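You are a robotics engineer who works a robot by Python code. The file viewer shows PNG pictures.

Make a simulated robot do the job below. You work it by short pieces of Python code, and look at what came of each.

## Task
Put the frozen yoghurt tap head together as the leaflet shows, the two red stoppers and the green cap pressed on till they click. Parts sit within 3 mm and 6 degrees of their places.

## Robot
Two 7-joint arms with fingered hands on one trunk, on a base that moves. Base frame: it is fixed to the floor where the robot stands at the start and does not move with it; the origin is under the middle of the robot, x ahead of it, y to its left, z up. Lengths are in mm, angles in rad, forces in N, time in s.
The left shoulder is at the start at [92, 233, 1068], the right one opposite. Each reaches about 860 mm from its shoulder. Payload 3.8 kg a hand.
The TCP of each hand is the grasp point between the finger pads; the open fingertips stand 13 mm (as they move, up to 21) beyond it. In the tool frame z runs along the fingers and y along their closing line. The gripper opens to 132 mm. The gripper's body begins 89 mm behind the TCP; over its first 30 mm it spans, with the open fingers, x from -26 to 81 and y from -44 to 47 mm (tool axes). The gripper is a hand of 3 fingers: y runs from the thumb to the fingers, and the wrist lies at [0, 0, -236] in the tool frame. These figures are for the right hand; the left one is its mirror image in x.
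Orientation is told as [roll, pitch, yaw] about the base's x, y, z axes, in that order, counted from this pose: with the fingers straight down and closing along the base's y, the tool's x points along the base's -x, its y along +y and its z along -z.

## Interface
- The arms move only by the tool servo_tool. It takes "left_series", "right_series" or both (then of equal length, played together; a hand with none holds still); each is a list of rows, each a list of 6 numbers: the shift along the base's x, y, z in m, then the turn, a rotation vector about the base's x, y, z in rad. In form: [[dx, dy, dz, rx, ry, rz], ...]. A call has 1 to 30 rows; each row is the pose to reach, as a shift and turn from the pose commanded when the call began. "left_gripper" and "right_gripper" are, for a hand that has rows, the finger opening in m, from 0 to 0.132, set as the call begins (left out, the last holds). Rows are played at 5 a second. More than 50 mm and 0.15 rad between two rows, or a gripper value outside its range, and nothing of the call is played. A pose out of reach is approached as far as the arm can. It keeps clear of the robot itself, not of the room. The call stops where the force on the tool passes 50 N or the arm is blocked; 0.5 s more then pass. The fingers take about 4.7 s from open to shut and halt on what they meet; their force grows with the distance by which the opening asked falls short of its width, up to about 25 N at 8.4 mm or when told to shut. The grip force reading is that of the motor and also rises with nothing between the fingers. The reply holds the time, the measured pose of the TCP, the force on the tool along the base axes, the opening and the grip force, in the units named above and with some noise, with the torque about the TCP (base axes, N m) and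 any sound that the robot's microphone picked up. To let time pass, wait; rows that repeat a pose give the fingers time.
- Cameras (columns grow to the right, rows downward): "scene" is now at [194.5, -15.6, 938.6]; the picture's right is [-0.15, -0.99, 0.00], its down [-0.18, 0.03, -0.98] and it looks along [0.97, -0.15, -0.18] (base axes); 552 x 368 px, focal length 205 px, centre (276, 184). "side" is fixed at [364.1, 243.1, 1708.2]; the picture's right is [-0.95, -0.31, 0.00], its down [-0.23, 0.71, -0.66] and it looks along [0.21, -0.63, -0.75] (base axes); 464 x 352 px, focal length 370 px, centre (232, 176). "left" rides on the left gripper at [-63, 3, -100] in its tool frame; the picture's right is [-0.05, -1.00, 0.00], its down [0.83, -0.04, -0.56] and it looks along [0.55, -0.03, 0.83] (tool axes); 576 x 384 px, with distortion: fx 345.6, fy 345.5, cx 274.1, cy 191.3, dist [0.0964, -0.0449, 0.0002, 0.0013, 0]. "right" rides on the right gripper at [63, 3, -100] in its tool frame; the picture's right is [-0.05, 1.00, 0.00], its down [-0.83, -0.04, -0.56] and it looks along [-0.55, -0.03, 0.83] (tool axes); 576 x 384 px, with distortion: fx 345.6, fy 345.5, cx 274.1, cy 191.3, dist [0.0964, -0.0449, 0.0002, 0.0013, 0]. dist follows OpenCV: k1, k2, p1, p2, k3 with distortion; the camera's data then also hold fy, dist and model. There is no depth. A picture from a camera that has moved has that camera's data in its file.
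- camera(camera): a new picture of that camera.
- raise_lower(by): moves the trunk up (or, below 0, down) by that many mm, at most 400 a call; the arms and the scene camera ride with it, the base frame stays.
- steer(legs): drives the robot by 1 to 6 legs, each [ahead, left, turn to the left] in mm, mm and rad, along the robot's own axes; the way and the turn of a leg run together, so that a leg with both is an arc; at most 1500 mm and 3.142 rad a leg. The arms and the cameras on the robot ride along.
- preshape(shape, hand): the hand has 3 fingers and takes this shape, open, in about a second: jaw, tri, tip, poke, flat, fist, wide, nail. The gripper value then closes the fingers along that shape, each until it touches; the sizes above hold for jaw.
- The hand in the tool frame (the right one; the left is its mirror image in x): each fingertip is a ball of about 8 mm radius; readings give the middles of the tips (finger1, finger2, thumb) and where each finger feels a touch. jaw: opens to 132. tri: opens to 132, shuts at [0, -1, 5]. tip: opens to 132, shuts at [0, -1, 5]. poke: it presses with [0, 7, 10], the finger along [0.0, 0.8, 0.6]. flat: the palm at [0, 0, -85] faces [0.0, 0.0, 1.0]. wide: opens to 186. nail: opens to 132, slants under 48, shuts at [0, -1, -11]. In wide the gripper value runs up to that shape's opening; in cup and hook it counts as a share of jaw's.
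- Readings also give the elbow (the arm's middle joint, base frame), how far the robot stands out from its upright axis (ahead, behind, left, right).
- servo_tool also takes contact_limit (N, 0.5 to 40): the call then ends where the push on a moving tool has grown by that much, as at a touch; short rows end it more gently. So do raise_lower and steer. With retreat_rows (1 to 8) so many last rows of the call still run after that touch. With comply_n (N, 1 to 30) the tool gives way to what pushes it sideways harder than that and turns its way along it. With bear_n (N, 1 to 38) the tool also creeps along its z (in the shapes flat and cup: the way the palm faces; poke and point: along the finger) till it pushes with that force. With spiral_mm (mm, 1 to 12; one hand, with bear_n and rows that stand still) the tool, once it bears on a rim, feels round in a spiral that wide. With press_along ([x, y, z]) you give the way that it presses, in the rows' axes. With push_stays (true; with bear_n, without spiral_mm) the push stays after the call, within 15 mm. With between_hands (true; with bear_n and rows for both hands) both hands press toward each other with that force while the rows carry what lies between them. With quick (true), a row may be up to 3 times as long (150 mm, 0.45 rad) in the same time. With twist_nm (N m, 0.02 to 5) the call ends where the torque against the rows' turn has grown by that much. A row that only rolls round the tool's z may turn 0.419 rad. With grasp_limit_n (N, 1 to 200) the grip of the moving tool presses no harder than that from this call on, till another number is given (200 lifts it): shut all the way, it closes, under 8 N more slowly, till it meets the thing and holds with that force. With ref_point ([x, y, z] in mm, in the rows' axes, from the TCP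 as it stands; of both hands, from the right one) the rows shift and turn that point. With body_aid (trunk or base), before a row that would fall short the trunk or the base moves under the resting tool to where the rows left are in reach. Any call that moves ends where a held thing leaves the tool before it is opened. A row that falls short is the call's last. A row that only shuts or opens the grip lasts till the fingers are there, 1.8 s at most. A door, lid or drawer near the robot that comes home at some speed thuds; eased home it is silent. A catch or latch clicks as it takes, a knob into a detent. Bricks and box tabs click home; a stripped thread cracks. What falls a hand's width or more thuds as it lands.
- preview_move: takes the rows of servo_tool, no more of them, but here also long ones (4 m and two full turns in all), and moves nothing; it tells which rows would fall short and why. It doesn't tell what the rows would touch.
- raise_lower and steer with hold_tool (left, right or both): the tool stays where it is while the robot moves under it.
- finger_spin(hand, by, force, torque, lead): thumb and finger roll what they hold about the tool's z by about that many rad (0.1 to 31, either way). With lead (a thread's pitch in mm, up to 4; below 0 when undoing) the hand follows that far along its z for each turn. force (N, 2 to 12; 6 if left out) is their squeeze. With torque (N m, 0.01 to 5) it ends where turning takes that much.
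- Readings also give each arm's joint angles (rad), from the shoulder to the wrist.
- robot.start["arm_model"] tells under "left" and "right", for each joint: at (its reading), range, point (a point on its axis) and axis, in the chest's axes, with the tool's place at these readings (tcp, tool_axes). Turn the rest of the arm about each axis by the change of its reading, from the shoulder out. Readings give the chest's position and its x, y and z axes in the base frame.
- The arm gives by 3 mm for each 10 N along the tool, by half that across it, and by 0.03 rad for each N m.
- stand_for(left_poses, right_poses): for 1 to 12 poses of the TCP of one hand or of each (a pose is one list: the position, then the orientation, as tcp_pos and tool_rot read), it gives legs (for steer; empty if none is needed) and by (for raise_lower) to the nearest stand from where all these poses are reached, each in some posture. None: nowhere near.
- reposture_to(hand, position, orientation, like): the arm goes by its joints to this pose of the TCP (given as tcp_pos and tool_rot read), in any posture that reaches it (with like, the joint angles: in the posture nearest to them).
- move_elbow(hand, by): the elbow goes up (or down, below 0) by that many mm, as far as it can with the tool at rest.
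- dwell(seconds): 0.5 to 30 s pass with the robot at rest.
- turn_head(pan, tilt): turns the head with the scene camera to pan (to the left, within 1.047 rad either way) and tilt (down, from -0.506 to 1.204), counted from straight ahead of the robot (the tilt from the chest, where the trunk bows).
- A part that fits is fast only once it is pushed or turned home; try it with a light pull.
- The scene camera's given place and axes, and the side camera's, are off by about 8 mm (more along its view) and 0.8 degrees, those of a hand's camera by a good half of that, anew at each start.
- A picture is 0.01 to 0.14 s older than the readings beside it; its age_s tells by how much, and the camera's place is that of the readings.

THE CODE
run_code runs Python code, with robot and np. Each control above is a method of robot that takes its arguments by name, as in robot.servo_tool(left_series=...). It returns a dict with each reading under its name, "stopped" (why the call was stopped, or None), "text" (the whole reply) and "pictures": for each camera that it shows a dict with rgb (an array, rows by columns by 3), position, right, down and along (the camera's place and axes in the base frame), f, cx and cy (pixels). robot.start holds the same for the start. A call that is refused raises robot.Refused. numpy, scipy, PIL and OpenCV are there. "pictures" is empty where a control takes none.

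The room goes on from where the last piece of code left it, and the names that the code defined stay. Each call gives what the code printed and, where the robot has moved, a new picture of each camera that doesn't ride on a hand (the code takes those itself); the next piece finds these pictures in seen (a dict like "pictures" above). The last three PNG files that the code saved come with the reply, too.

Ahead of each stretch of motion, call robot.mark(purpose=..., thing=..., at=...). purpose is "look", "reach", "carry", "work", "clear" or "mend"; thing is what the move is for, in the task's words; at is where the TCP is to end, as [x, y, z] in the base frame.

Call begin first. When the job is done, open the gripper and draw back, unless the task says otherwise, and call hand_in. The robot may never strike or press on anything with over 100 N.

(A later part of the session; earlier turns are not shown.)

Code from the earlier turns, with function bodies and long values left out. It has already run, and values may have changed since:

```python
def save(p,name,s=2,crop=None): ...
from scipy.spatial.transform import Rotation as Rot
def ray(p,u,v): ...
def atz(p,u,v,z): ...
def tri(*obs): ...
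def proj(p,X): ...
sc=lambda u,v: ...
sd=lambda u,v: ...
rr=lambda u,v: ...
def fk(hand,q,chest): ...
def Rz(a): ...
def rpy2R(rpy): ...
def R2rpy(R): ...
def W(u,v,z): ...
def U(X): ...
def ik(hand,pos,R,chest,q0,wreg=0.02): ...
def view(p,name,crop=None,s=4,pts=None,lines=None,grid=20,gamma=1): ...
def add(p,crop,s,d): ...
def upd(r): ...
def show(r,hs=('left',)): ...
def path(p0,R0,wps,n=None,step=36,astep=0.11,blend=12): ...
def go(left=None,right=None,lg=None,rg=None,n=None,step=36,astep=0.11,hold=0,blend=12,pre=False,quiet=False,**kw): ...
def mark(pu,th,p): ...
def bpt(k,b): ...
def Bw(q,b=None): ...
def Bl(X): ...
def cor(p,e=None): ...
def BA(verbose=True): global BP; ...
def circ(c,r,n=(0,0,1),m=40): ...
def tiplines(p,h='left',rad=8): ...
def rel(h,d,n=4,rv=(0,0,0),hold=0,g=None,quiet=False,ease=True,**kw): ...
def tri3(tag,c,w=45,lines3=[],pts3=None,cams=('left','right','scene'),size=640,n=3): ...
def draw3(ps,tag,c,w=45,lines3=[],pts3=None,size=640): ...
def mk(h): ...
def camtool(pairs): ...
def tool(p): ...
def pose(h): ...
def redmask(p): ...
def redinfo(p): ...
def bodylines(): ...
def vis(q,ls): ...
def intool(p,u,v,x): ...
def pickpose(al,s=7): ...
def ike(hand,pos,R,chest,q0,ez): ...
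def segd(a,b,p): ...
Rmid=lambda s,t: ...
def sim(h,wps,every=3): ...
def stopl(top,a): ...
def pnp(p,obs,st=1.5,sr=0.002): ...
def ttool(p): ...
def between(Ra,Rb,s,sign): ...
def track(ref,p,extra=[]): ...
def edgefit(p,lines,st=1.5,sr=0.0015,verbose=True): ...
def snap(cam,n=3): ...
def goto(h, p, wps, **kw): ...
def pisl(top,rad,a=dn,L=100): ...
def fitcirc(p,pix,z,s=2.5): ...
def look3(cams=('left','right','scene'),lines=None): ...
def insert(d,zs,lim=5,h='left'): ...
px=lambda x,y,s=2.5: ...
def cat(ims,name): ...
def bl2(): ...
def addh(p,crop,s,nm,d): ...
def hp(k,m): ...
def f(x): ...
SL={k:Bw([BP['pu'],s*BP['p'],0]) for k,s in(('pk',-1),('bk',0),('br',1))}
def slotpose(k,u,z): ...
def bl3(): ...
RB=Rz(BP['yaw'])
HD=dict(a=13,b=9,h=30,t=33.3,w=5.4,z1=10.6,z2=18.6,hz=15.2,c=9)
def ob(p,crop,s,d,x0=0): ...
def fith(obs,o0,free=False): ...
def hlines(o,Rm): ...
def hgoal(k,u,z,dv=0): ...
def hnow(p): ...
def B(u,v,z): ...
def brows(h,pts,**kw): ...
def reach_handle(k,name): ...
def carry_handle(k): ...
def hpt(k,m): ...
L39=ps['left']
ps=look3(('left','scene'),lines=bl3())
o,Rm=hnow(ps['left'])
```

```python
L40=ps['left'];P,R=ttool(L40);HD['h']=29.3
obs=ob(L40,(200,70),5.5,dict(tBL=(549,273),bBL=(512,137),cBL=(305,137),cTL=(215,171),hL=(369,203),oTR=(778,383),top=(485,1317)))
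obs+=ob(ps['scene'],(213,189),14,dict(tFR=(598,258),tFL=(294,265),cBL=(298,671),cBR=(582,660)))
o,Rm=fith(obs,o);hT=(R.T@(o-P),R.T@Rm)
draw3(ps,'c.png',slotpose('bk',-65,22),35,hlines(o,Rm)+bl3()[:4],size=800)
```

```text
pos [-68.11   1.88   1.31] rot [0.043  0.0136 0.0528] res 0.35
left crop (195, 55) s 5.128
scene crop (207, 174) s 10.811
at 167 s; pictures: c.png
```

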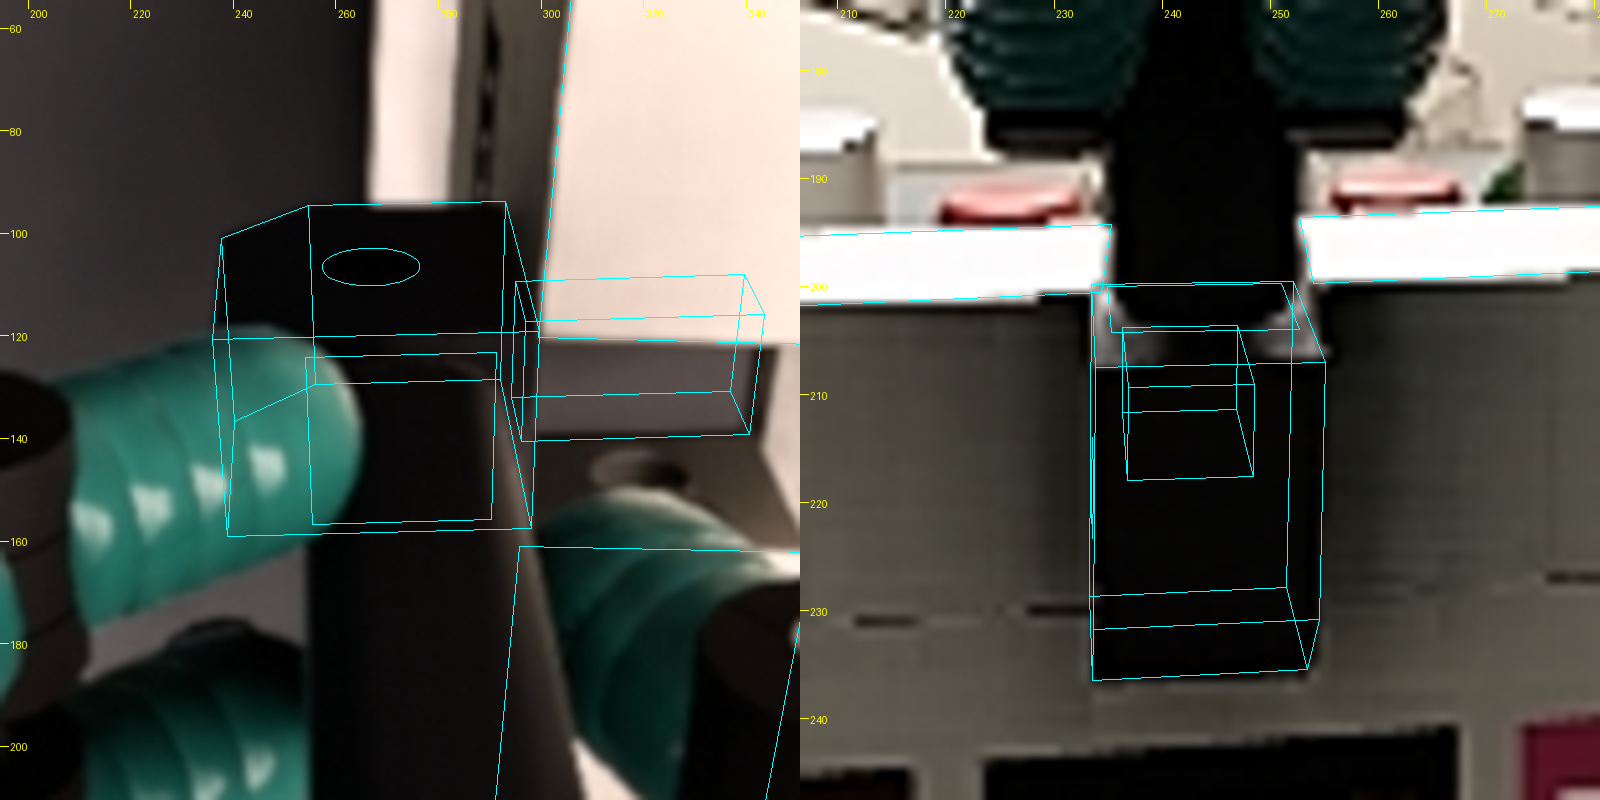

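```python
r=goto('left',L40,[hgoal('bk',-70.3,2.0,-0.2)],n=4,hold=1,quiet=True)
ps=look3(('left','scene'),bl3());o,Rm=hnow(ps['left'])
draw3(ps,'c.png',slotpose('bk',-65,22),35,hlines(o,Rm)+bl3()[:4],size=800)
view(ps['left'],'a.png',(200,70,380,320),5.5,gamma=.6);view(ps['scene'],'b.png',(213,189,273,249),14,gamma=.55,grid=10)
```

```text
edgefit 131 [-0.1241 -0.0028 -0.9213  0.      0.0011  0.0002] med 0.28 shift uvz [-0.04  0.54  0.75]
track 7 [-0.1053 -0.08    0.1195 -0.0003 -0.0002  0.0002] 0.17
handle [-70.22  -0.34   2.39] [-0.003 -0.     0.002]
left crop (201, 50) s 5.128
scene crop (207, 174) s 10.811
at 168 s; pictures: scene, side, c.png, a.png, b.png
```

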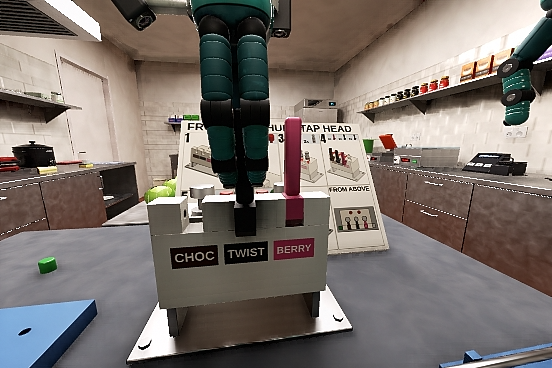

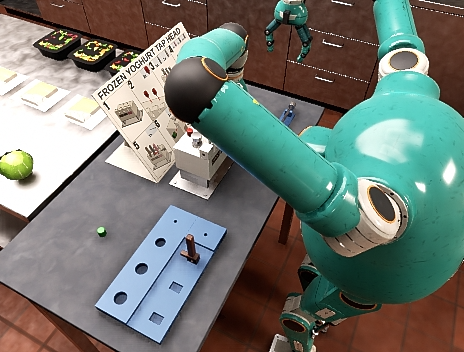

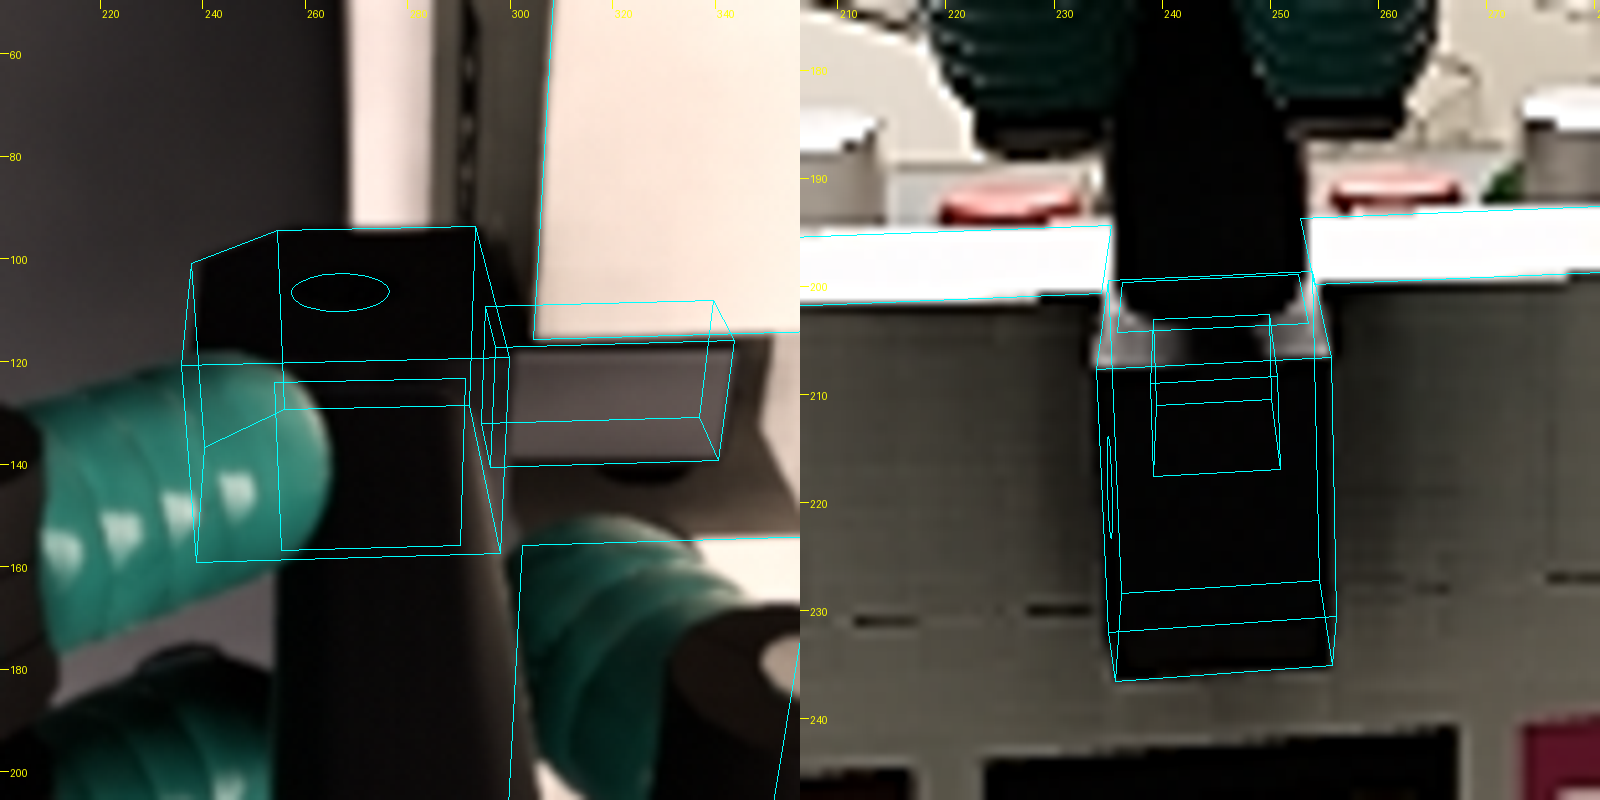

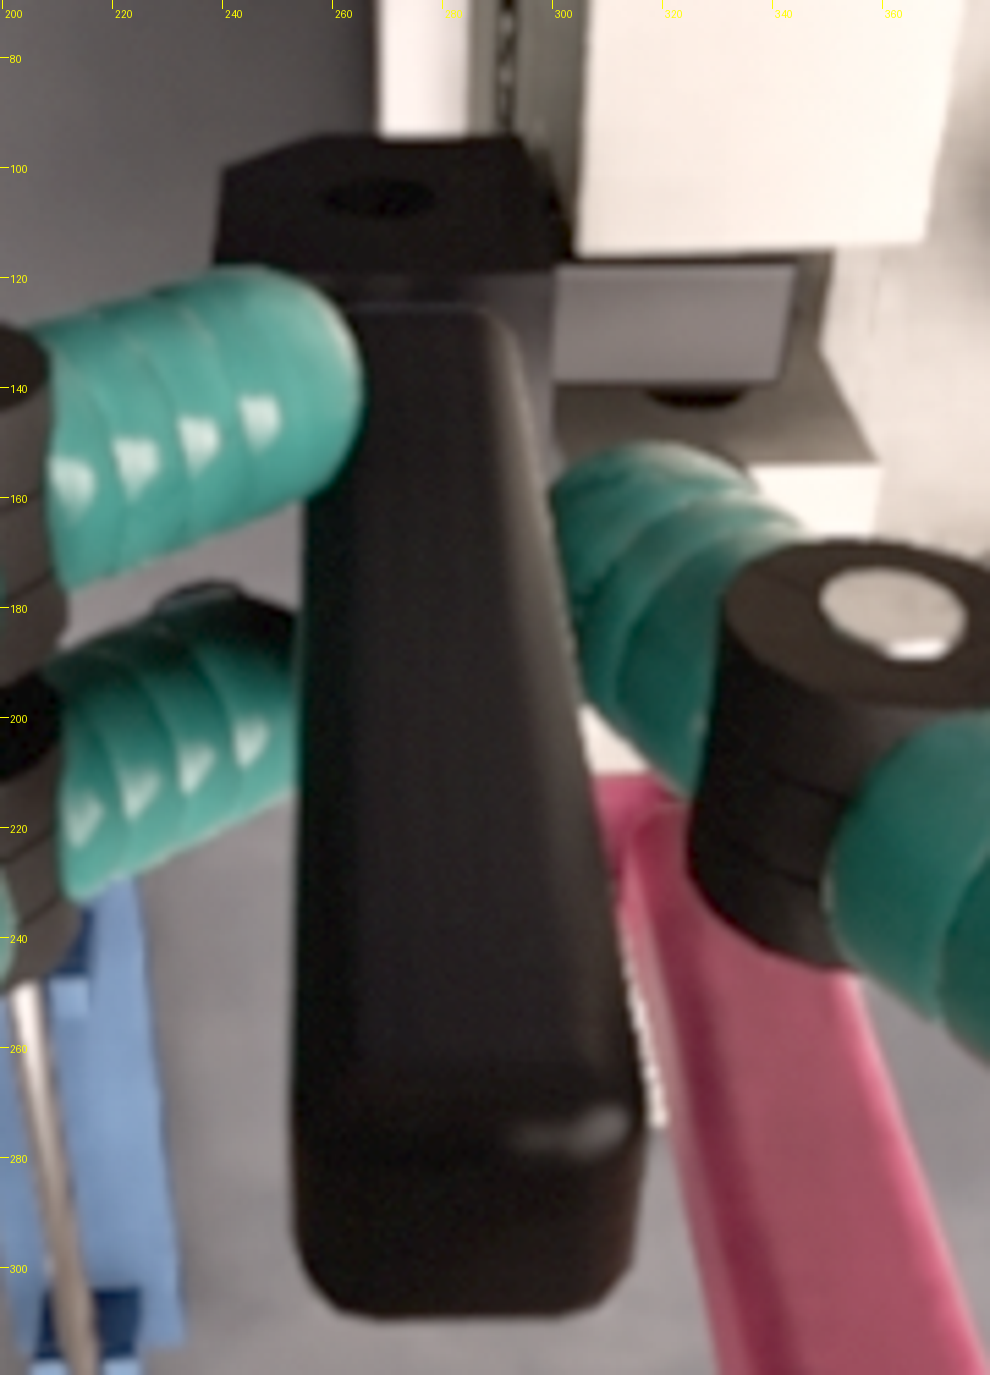

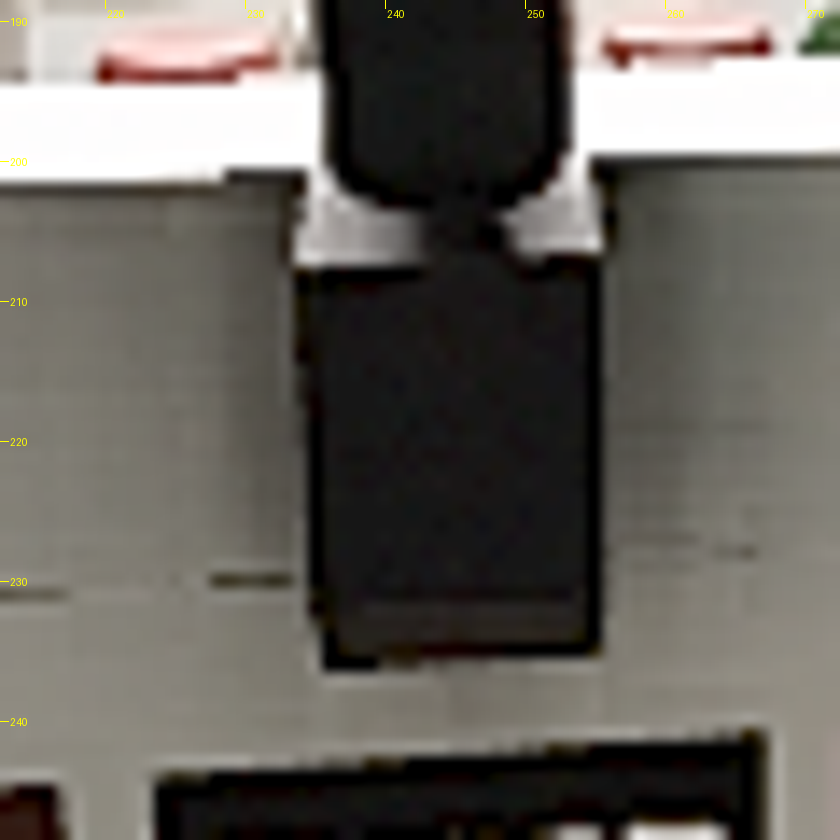

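```python
L41=ps['left'];P,R=ttool(L41)
obs=ob(L41,(200,70),5.5,dict(tBL=(556,271),bBL=(520,132),cBL=(316,133),cTL=(224,168),hL=(380,198),oTR=(783,381),oTL=(798,262),top=(465,1319)))
obs+=ob(ps['scene'],(213,189),14,dict(tFR=(605,253),tFL=(295,265),cBL=(320,671),cBR=(604,658)))
o,Rm=fith(obs,o);hT=(R.T@(o-P),R.T@Rm)
r=brows('left',[(1,0,0),(2,0,0),(3,0,0),(4,0,0),(5,0,0)],contact_limit=1.5)
ps=look3(('left','scene'),bl3());o,Rm=hnow(ps['left'])
draw3(ps,'c.png',slotpose('bk',-65,22),35,hlines(o,Rm)+bl3()[:4],size=800)
```

```text
pos [-69.4   -0.07   2.18] rot [ 0.0038 -0.0157 -0.0049] res 0.45
t 169.6 stopped: stopped in row 5 (left hand): the force on the tool changed by as much as was asked; the commanded pose now lies on the row's line, as far along as the tool got
left uvz [ 661.9 -356.1 1073.3] rot [-0.044, 0.025, 1.386] F [-1.5  0.6 -0.4] M [ 0.01  0.06 -0.03] w 11.3 gf 7.4 tips [[-11.5, 13.2, 6.4], [12.1, 13.7, 5.5], [-0.1, -13.4, 3.4]] q [2.264, 0.681, -1.735, 1.752, -1.018, 1.213, 1.319]
  | left_touch: [[-7.2, 9.0, 5.5], [9.0, 8.3, 5.4], [-0.6, -8.1, 2.6]]
  | left joints allow a turn about the tool's z of: [4.363, -2.443]
  | stopped in row 5 (left hand): the force on the tool changed by as much as was asked; the commanded pose now lies on the row's line, as far along as the tool got
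edgefit 132 [-0.3721  0.0585  0.9229 -0.0003  0.001  -0.0003] med 0.26 shift uvz [-0.22 -0.61 -0.71]
track 7 [-0.0229 -0.0308  0.026  -0.0004 -0.0007 -0.0001] 0.2
handle [-65.74  -0.55   2.5 ] [ 0.005 -0.014 -0.006]
left crop (192, 49) s 5.128
scene crop (207, 174) s 10.811
at 170 s; pictures: scene, side, c.png
```

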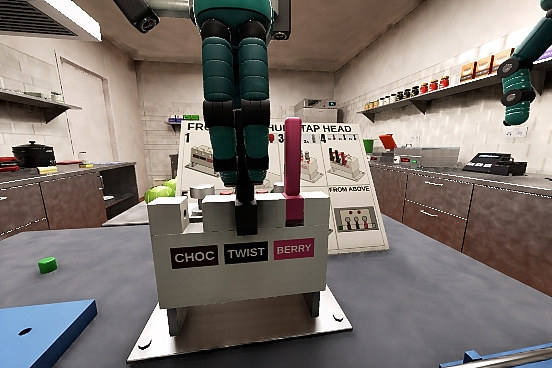

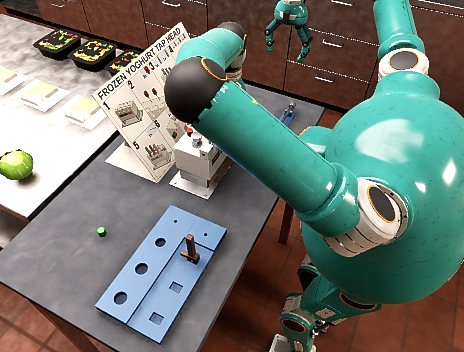

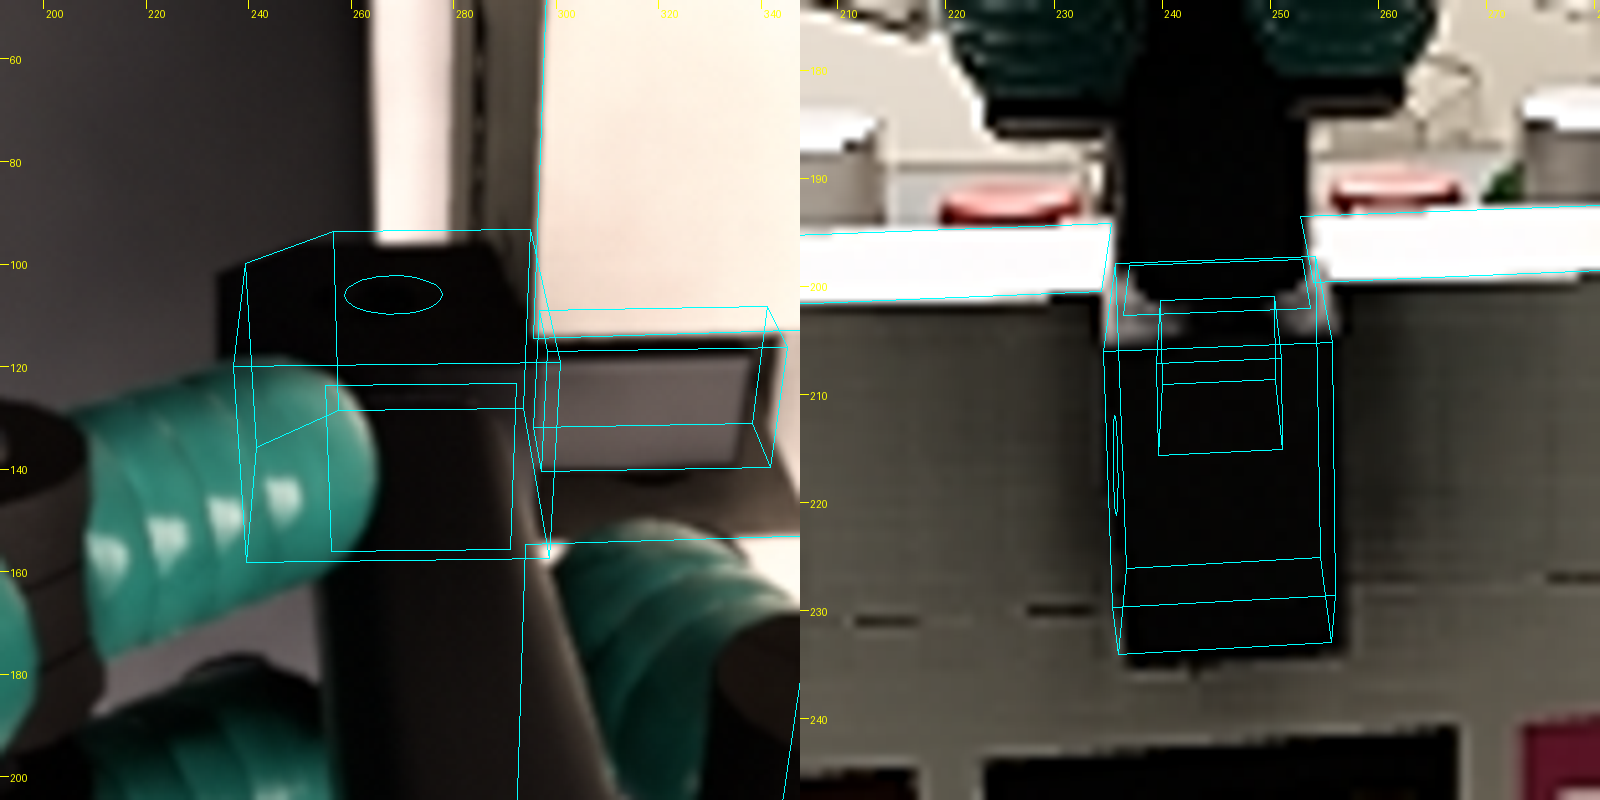

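```python
r=brows('left',[(-.3,0.5,0),(-.4,1.0,0),(-.4,1.5,0),(-.4,1.5,0),(-.4,1.5,0)])
ps=look3(('left','scene'),bl3());o,Rm=hnow(ps['left'])
draw3(ps,'c.png',slotpose('bk',-65,22),35,hlines(o,Rm)+bl3()[:4],size=800)
view(ps['left'],'a.png',(200,70,380,320),5.5,gamma=.6)
```

```text
t 170.7 stopped: None
left uvz [ 660.8 -352.1 1073.2] rot [-0.044, 0.026, 1.384] F [-1.1  0.1 -0.4] M [0.01 0.05 0.  ] w 11.3 gf 6.9 tips [[-11.5, 13.2, 6.4], [12.1, 13.7, 5.5], [-0.1, -13.4, 3.4]] q [2.264, 0.686, -1.737, 1.759, -1.019, 1.211, 1.319]
  | left_mean force: [-0.69, -0.15, -0.66]
  | left_touch: [[-7.3, 8.9, 5.8], [9.0, 8.4, 5.3], [0.0, -7.9, 3.0]]
  | right_mean force: [0.05, -0.14, -0.05]
  | left joints allow a turn about the tool's z of: [4.363, -2.443]
edgefit 128 [ 0.6733 -0.4293  0.1838  0.0003  0.0007  0.0006] med 0.29 shift uvz [ 0.77  0.29 -0.39]
track 7 [-0.01   -0.0566  0.053  -0.0004 -0.0006  0.0002] 0.15
handle [-65.82   1.15   2.27] [ 0.004 -0.014 -0.004]
left crop (194, 54) s 5.195
scene crop (207, 174) s 10.811
at 171 s; pictures: scene, side, c.png, a.png
```

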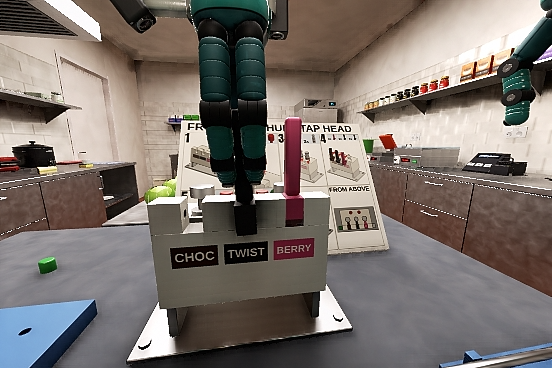

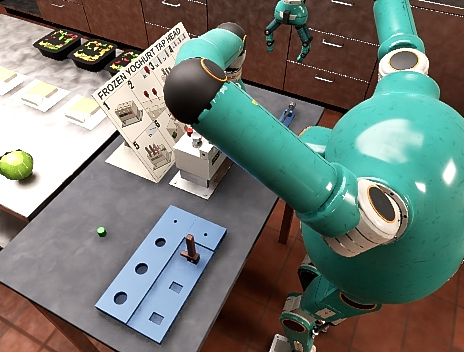

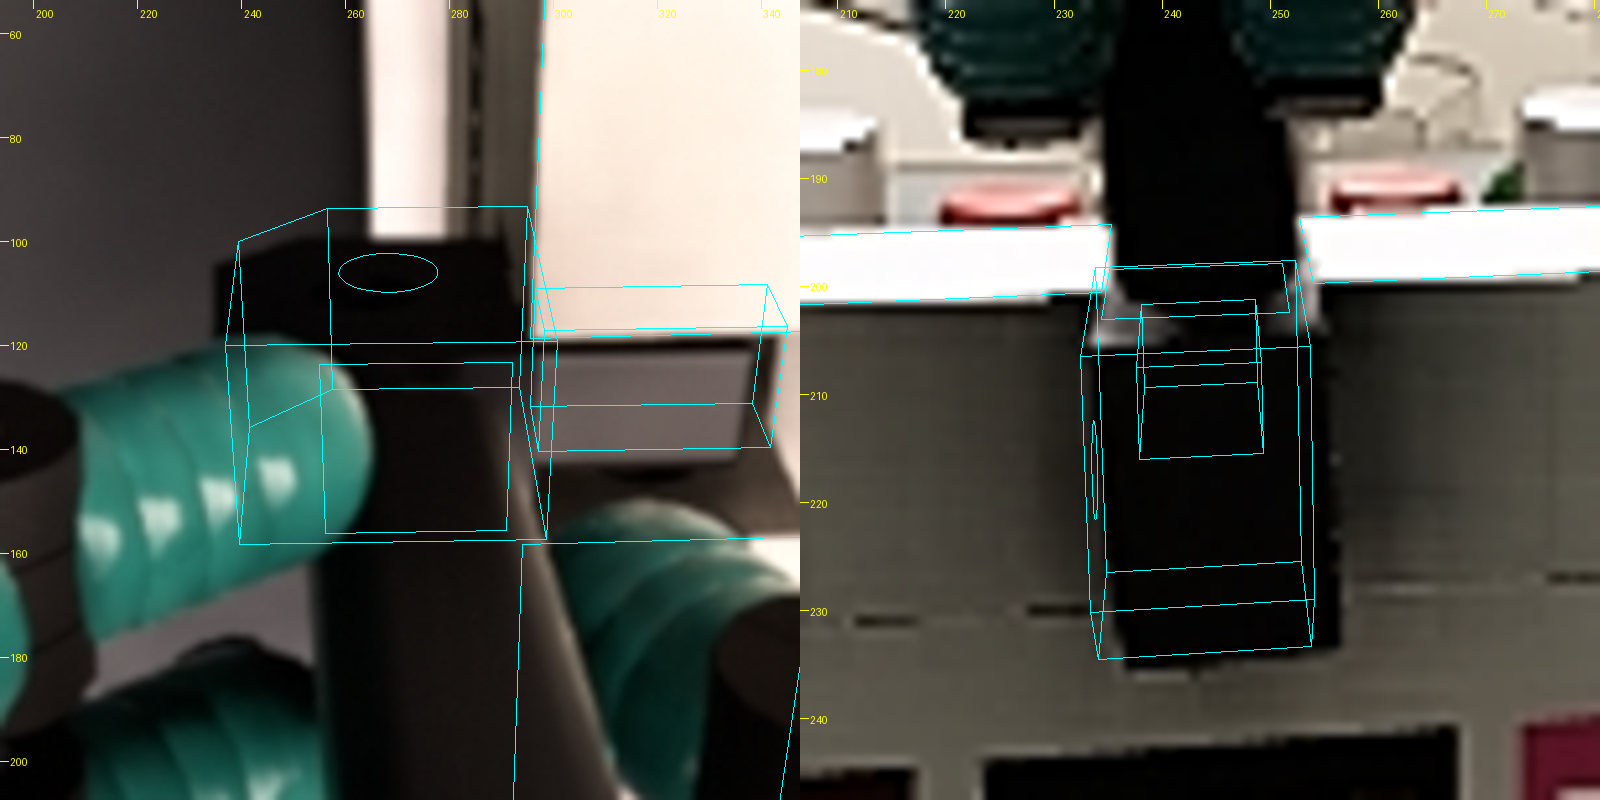

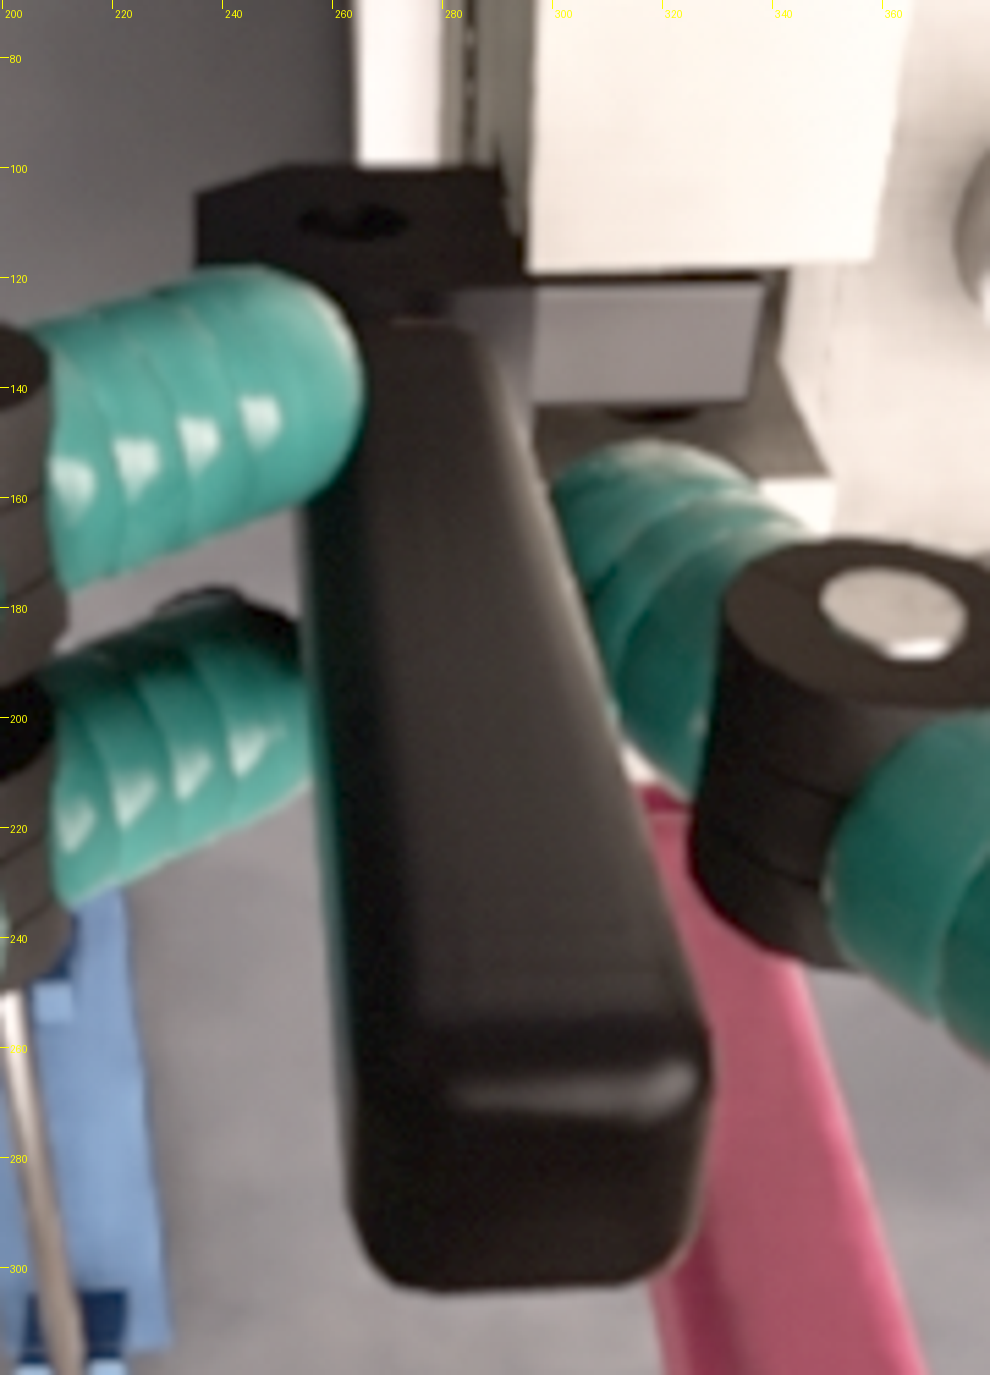

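```python
L42=ps['left'];P,R=ttool(L42)
obs=ob(L42,(200,70),5.5,dict(tBL=(535,287),bBL=(499,167),cBL=(286,167),cTL=(195,195),hL=(352,221),oTR=(747,402),oTL=(762,281),top=(522,1292)))
obs+=ob(ps['scene'],(207,174),10.811,dict(tFL=(1095,347),cBL=(1125,671),cBR=(1342,655)),800)
o,Rm=fith(obs,o)
for k in('tBL','tBR','bBL','bBR'):print(k,Bl(o+Rm@hpt(k,HD)).round(2))
view(ps['scene'],'b.png',(213,189,273,249),14,gamma=.55,grid=10,lines=vis(cor(ps['scene']),hlines(o,Rm)))
```

```text
pos [-68.89  -1.6    2.42] rot [-0.0429  0.0393 -0.028 ] res 0.64
tBL [-54.48   8.21  30.78]
tBR [-54.97  -9.69  31.55]
bBL [-55.65   6.97   1.53]
bBR [-56.14 -10.93   2.3 ]
at 171 s; pictures: b.png
```

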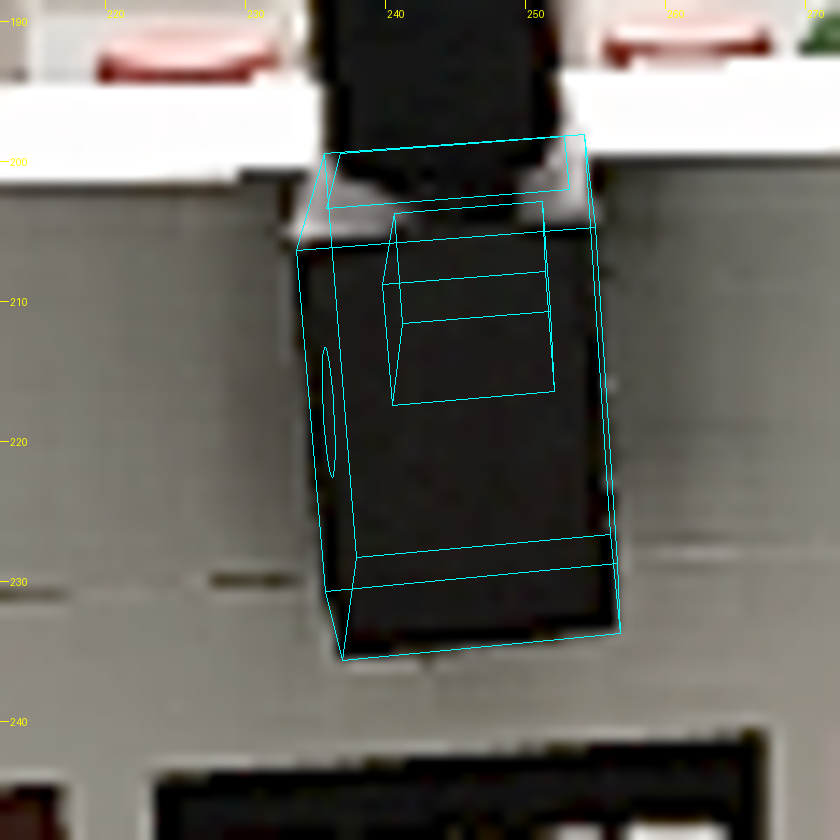

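```python
def about(h,pt,d,rv,n=3,hold=1,**kw):
    P,R=pose(h);Q=Rot.from_rotvec(RB@np.array(rv,float)).as_matrix()
    return go(**{h:[(pt+Q@(P-pt)+B(*d),Q@R)]},n=n,hold=hold,quiet=True,**kw)
hT=(R.T@(o-P),R.T@Rm)
r=about('left',Bw([-54.7,-0.75,31]),(-2.3,0.65,-0.4),(0.043,0.025,0.02))
def hlook(k):
    ps=look3(('left','scene'),bl3());o,Rm=hnow(ps['left'])
    u=proj(cor(ps['scene']),slotpose(k,-76,18))[0].astype(int);cr=(u[0]-30,u[1]-30,u[0]+30,u[1]+30);print(cr)
    view(ps['left'],'a.png',(200,70,380,320),5.5,gamma=.6);view(ps['scene'],'b.png',cr,14,gamma=.55,grid=10);return ps,o,cr
ps,o,cr=hlook('bk')
```

```text
edgefit 130 [ 0.1858 -1.5592 -0.2662 -0.0003  0.0011 -0.0003] med 0.26 shift uvz [ 0.28  1.43 -0.59]
track 7 [ 0.0336 -0.0733  0.016  -0.0005 -0.0007  0.    ] 0.16
handle [-71.36   0.39   2.14] [ 0.002  0.059 -0.012]
(214, 189, 274, 249)
at 172 s; pictures: scene, side, a.png, b.png
```

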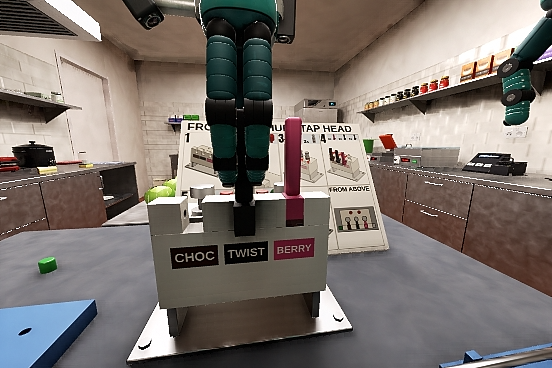

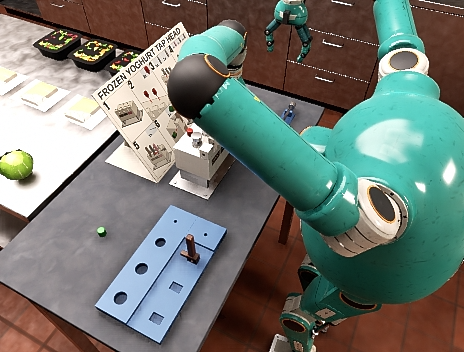

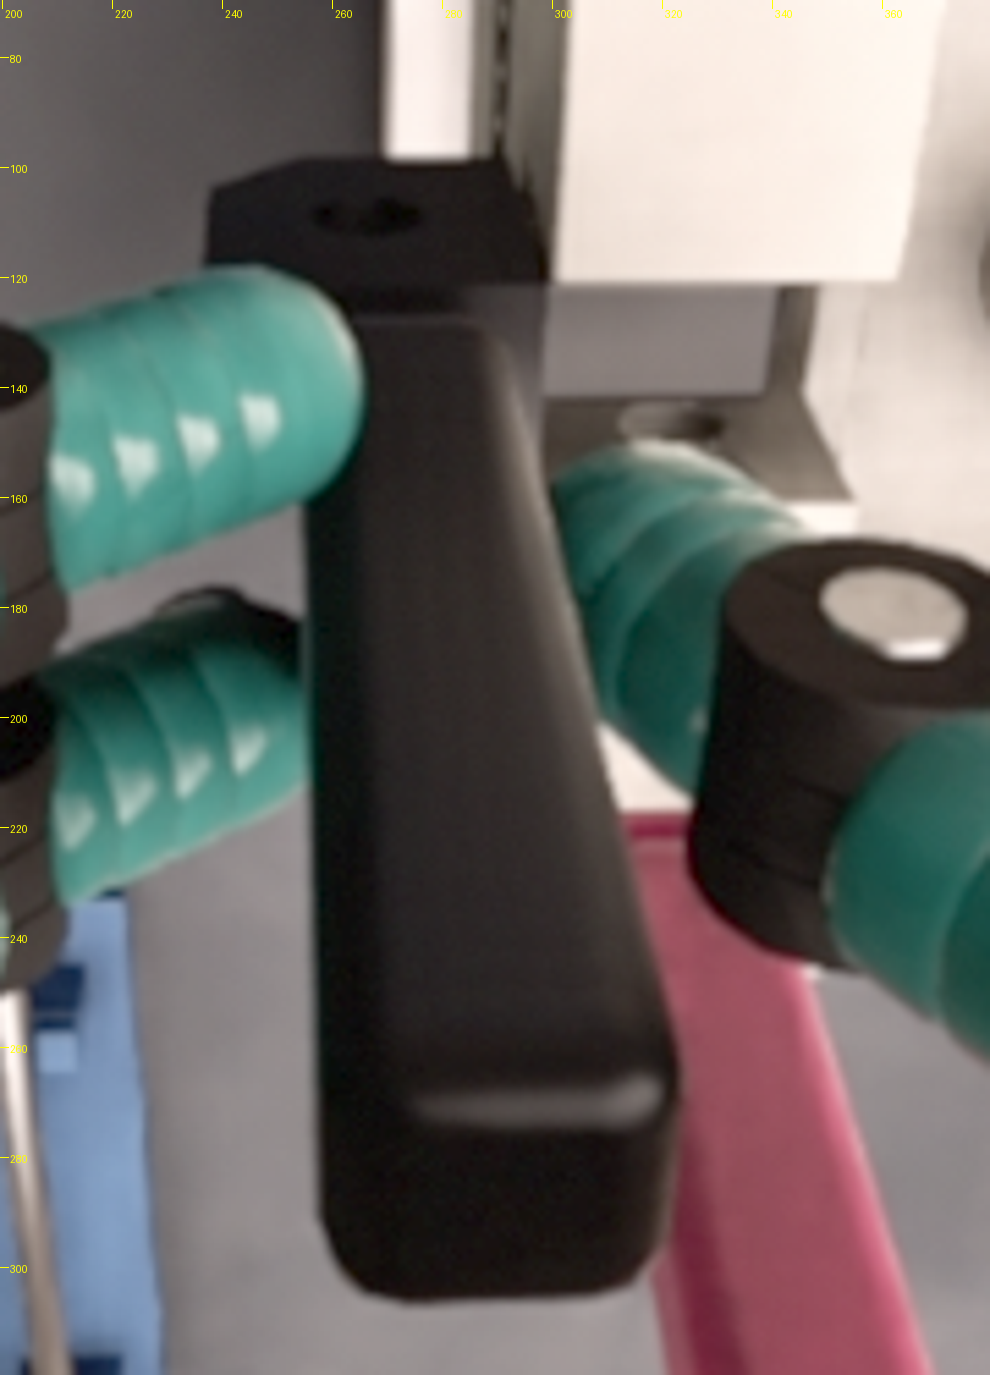

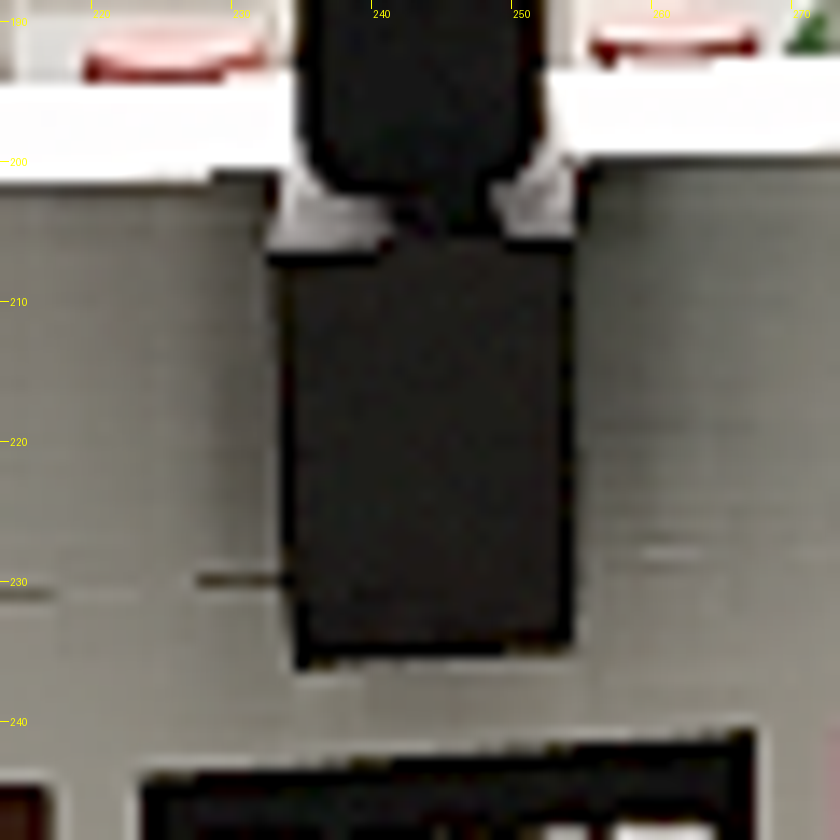

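```python
def refit(ps,cr,dl,ds):
    global hT
    P,R=ttool(ps['left'])
    o,Rm=fith(ob(ps['left'],(200,70),5.5,dl)+ob(ps['scene'],cr,14,ds),P+R@hT[0]);hT=(R.T@(o-P),R.T@Rm)
    print({k:Bl(o+Rm@hpt(k,HD)).round(2).tolist() for k in('tBL','tBR','bBL','bBR')});return o,Rm
o,Rm=refit(ps,cr,dict(tBL=(550,286),bBL=(505,158),cBL=(302,157),cTL=(210,191),hL=(366,214),oTR=(766,395),top=(495,1302)),dict(tFL=(266,253),tFR=(577,239),cBL=(293,668),cBR=(574,653)))
```

```text
pos [-69.65   1.02   2.19] rot [0.0128 0.0304 0.0073] res 0.45
{'tBL': [-55.82, 9.71, 31.19], 'tBR': [-55.69, -8.21, 30.96], 'bBL': [-56.71, 10.08, 1.91], 'bBR': [-56.58, -7.84, 1.68]}
at 172 s; pictures: none, as the robot has not moved
```

```python
def hcorn(p):
    P,R=ttool(p);o=P+R@hT[0];Rm=R@hT[1]
    a=Bl(o+Rm@[13,0,29]);b=Bl(o+Rm@[13,0,0]);print('top edge',a.round(2),'bottom edge',b.round(2));return a,b
r=rel('left',B(0.2,-0.7,0),n=2,hold=1,quiet=True)
p=snap('left');edgefit(p,bl3());hcorn(p)
view(p,'a.png',(220,80,360,170),7,gamma=.6)
```

```text
edgefit 136 [-0.8266 -0.8077 -0.3367 -0.0001  0.0006 -0.0002] med 0.3 shift uvz [-0.78  0.83 -0.17]
top edge [-55.87  -0.26  31.37] bottom edge [-56.77   0.07   2.39]
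at 172 s; pictures: scene, side, a.png
```

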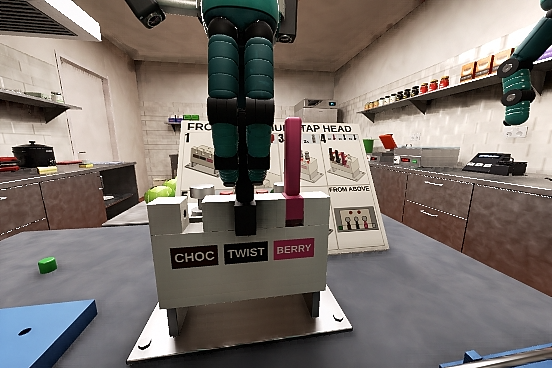

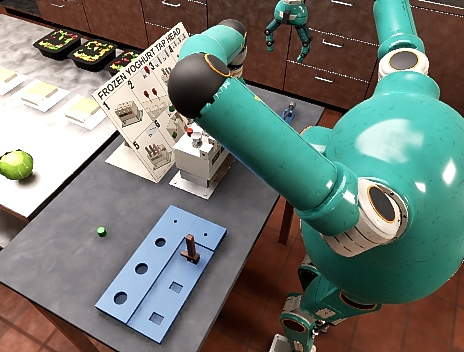

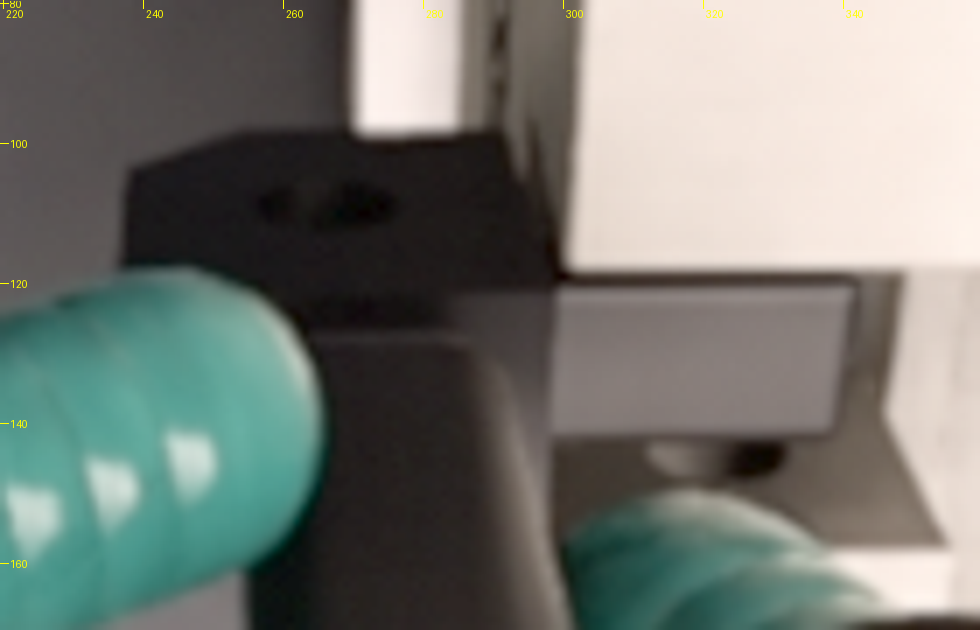

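```python
r=brows('left',[(0.8,0.2,0),(1.6,0.25,0),(2.5,0.25,0),(2.5,0.25,0),(2.5,0.25,0)])
p=snap('left');edgefit(p,bl3());hcorn(p);o,Rm=hnow(p)
view(p,'a.png',(200,70,380,320),4.5,gamma=.6,lines=vis(cor(p),hlines(o,Rm)))
```

```text
t 173.4 stopped: None
left uvz [ 663.6 -354.9 1074. ] rot [-0.021, -0.017, 1.405] F [-0.9 -0.2 -1. ] M [ 0.01 -0.04  0.04] w 10.3 gf 6.9 tips [[-11.5, 13.2, 6.4], [12.1, 13.7, 5.5], [-0.1, -13.4, 3.4]] q [2.265, 0.646, -1.74, 1.705, -0.995, 1.264, 1.316]
  | left_mean force: [0.43, -0.46, -0.56]
  | left_touch: [[-6.9, 8.7, 5.9], [9.2, 8.1, 5.2], [0.8, -8.2, 4.0]]
  | right_mean force: [0.07, 0.21, -0.09]
  | left joints allow a turn about the tool's z of: [4.363, -2.443]
edgefit 127 [ 0.0497  0.9858 -0.3054 -0.0002  0.0004  0.0005] med 0.29 shift uvz [ 0.11 -0.68  0.81]
top edge [-52.58   0.19  31.29] bottom edge [-53.46   0.56   2.31]
handle [-66.45   0.44   2.7 ] [0.013 0.03  0.008]
at 173 s; pictures: scene, side, a.png
```

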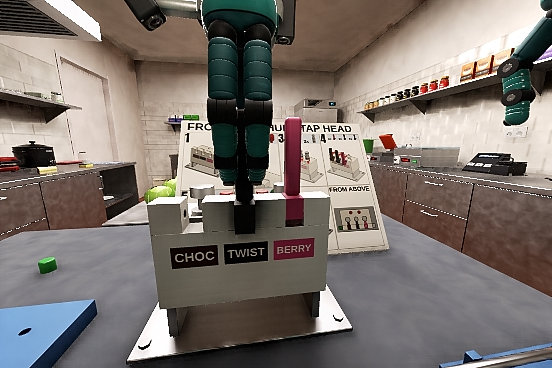

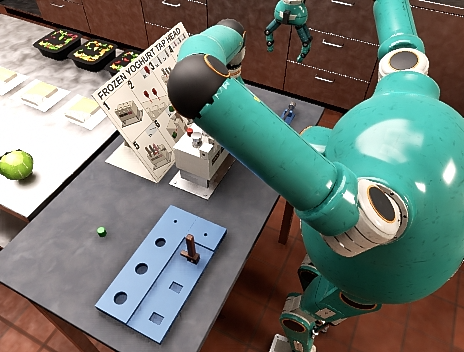

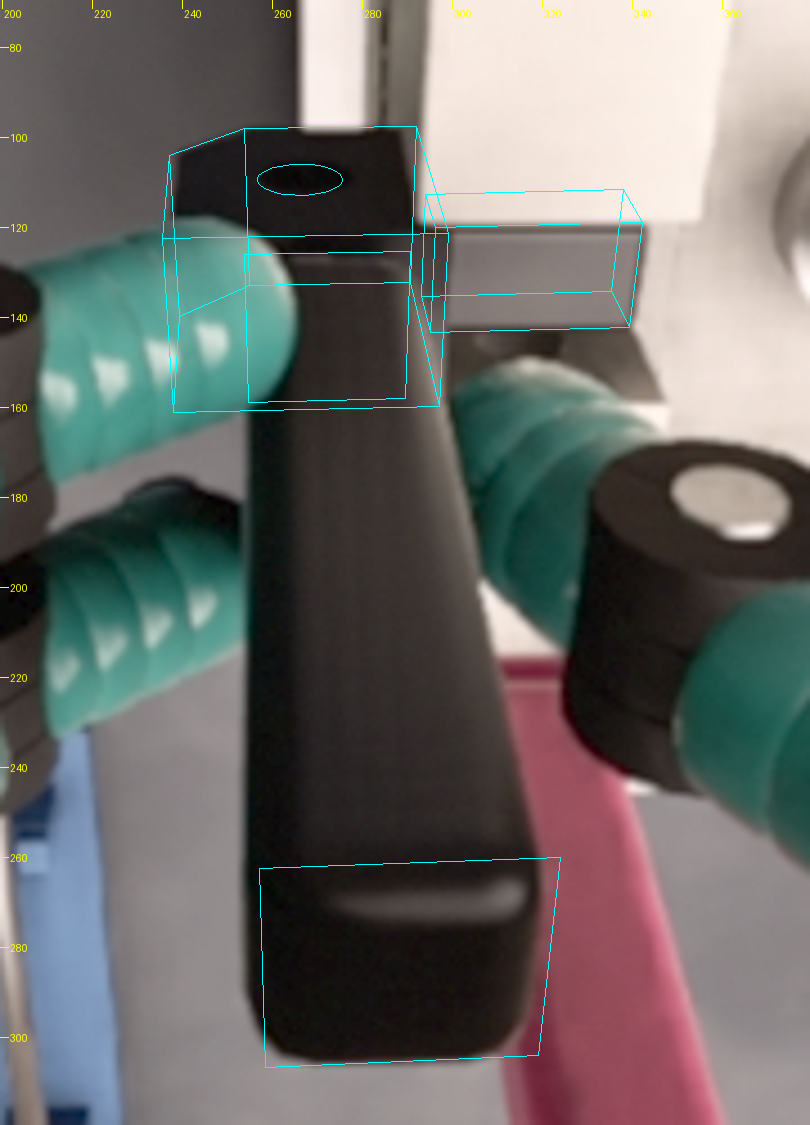

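```python
P,R=ttool(p);Q=Rot.from_rotvec(RB@[0,-0.012,0]).as_matrix();gp=P+R@[0,0,5];o2=gp+Q@(o-gp);hT=(R.T@(o2-P),R.T@Q@Rm)
r=goto('left',p,[hgoal('bk',-55,1.3),hgoal('bk',-42.1,0.6)],n=8,blend=2,contact_limit=2.5)
ps=look3(('left','scene'),lines=bl3());o,Rm=hnow(ps['left'])
draw3(ps,'a.png',slotpose('bk',-42,25),40,hlines(o,Rm)+bl3()[:4])
view(ps['left'],'b.png',(200,70,400,330),4.5,lines=vis(cor(ps['left']),hlines(SL['bk'],RB)),gamma=.6)
```

```text
t 175.2 stopped: None
left uvz [ 685.3 -354.9 1072.9] rot [-0.038, -0.007, 1.393] F [-0.4 -1.1 -0.1] M [0.03 0.01 0.  ] w 10.2 gf 6.9 tips [[-11.5, 13.2, 6.4], [12.1, 13.7, 5.5], [-0.1, -13.4, 3.4]] q [2.241, 0.639, -1.744, 1.644, -1.016, 1.267, 1.262]
  | left_touch: [[-7.7, 9.2, 5.7], [9.1, 7.9, 5.1], [0.1, -8.0, 4.3]]
  | left joints allow a turn about the tool's z of: [4.363, -2.443]
edgefit 141 [1.2683 0.3357 0.1283 0.0001 0.0022 0.0006] med 0.45 shift uvz [ 1.54 -0.31  0.13]
track 8 [ 0.0047 -0.0775  0.0992 -0.0004 -0.0005  0.0001] 0.16
handle [-43.02  -0.17   0.79] [0.    0.005 0.   ]
left crop (179, 45) s 3.516
scene crop (206, 163) s 8.421
at 175 s; pictures: scene, side, a.png, b.png
```

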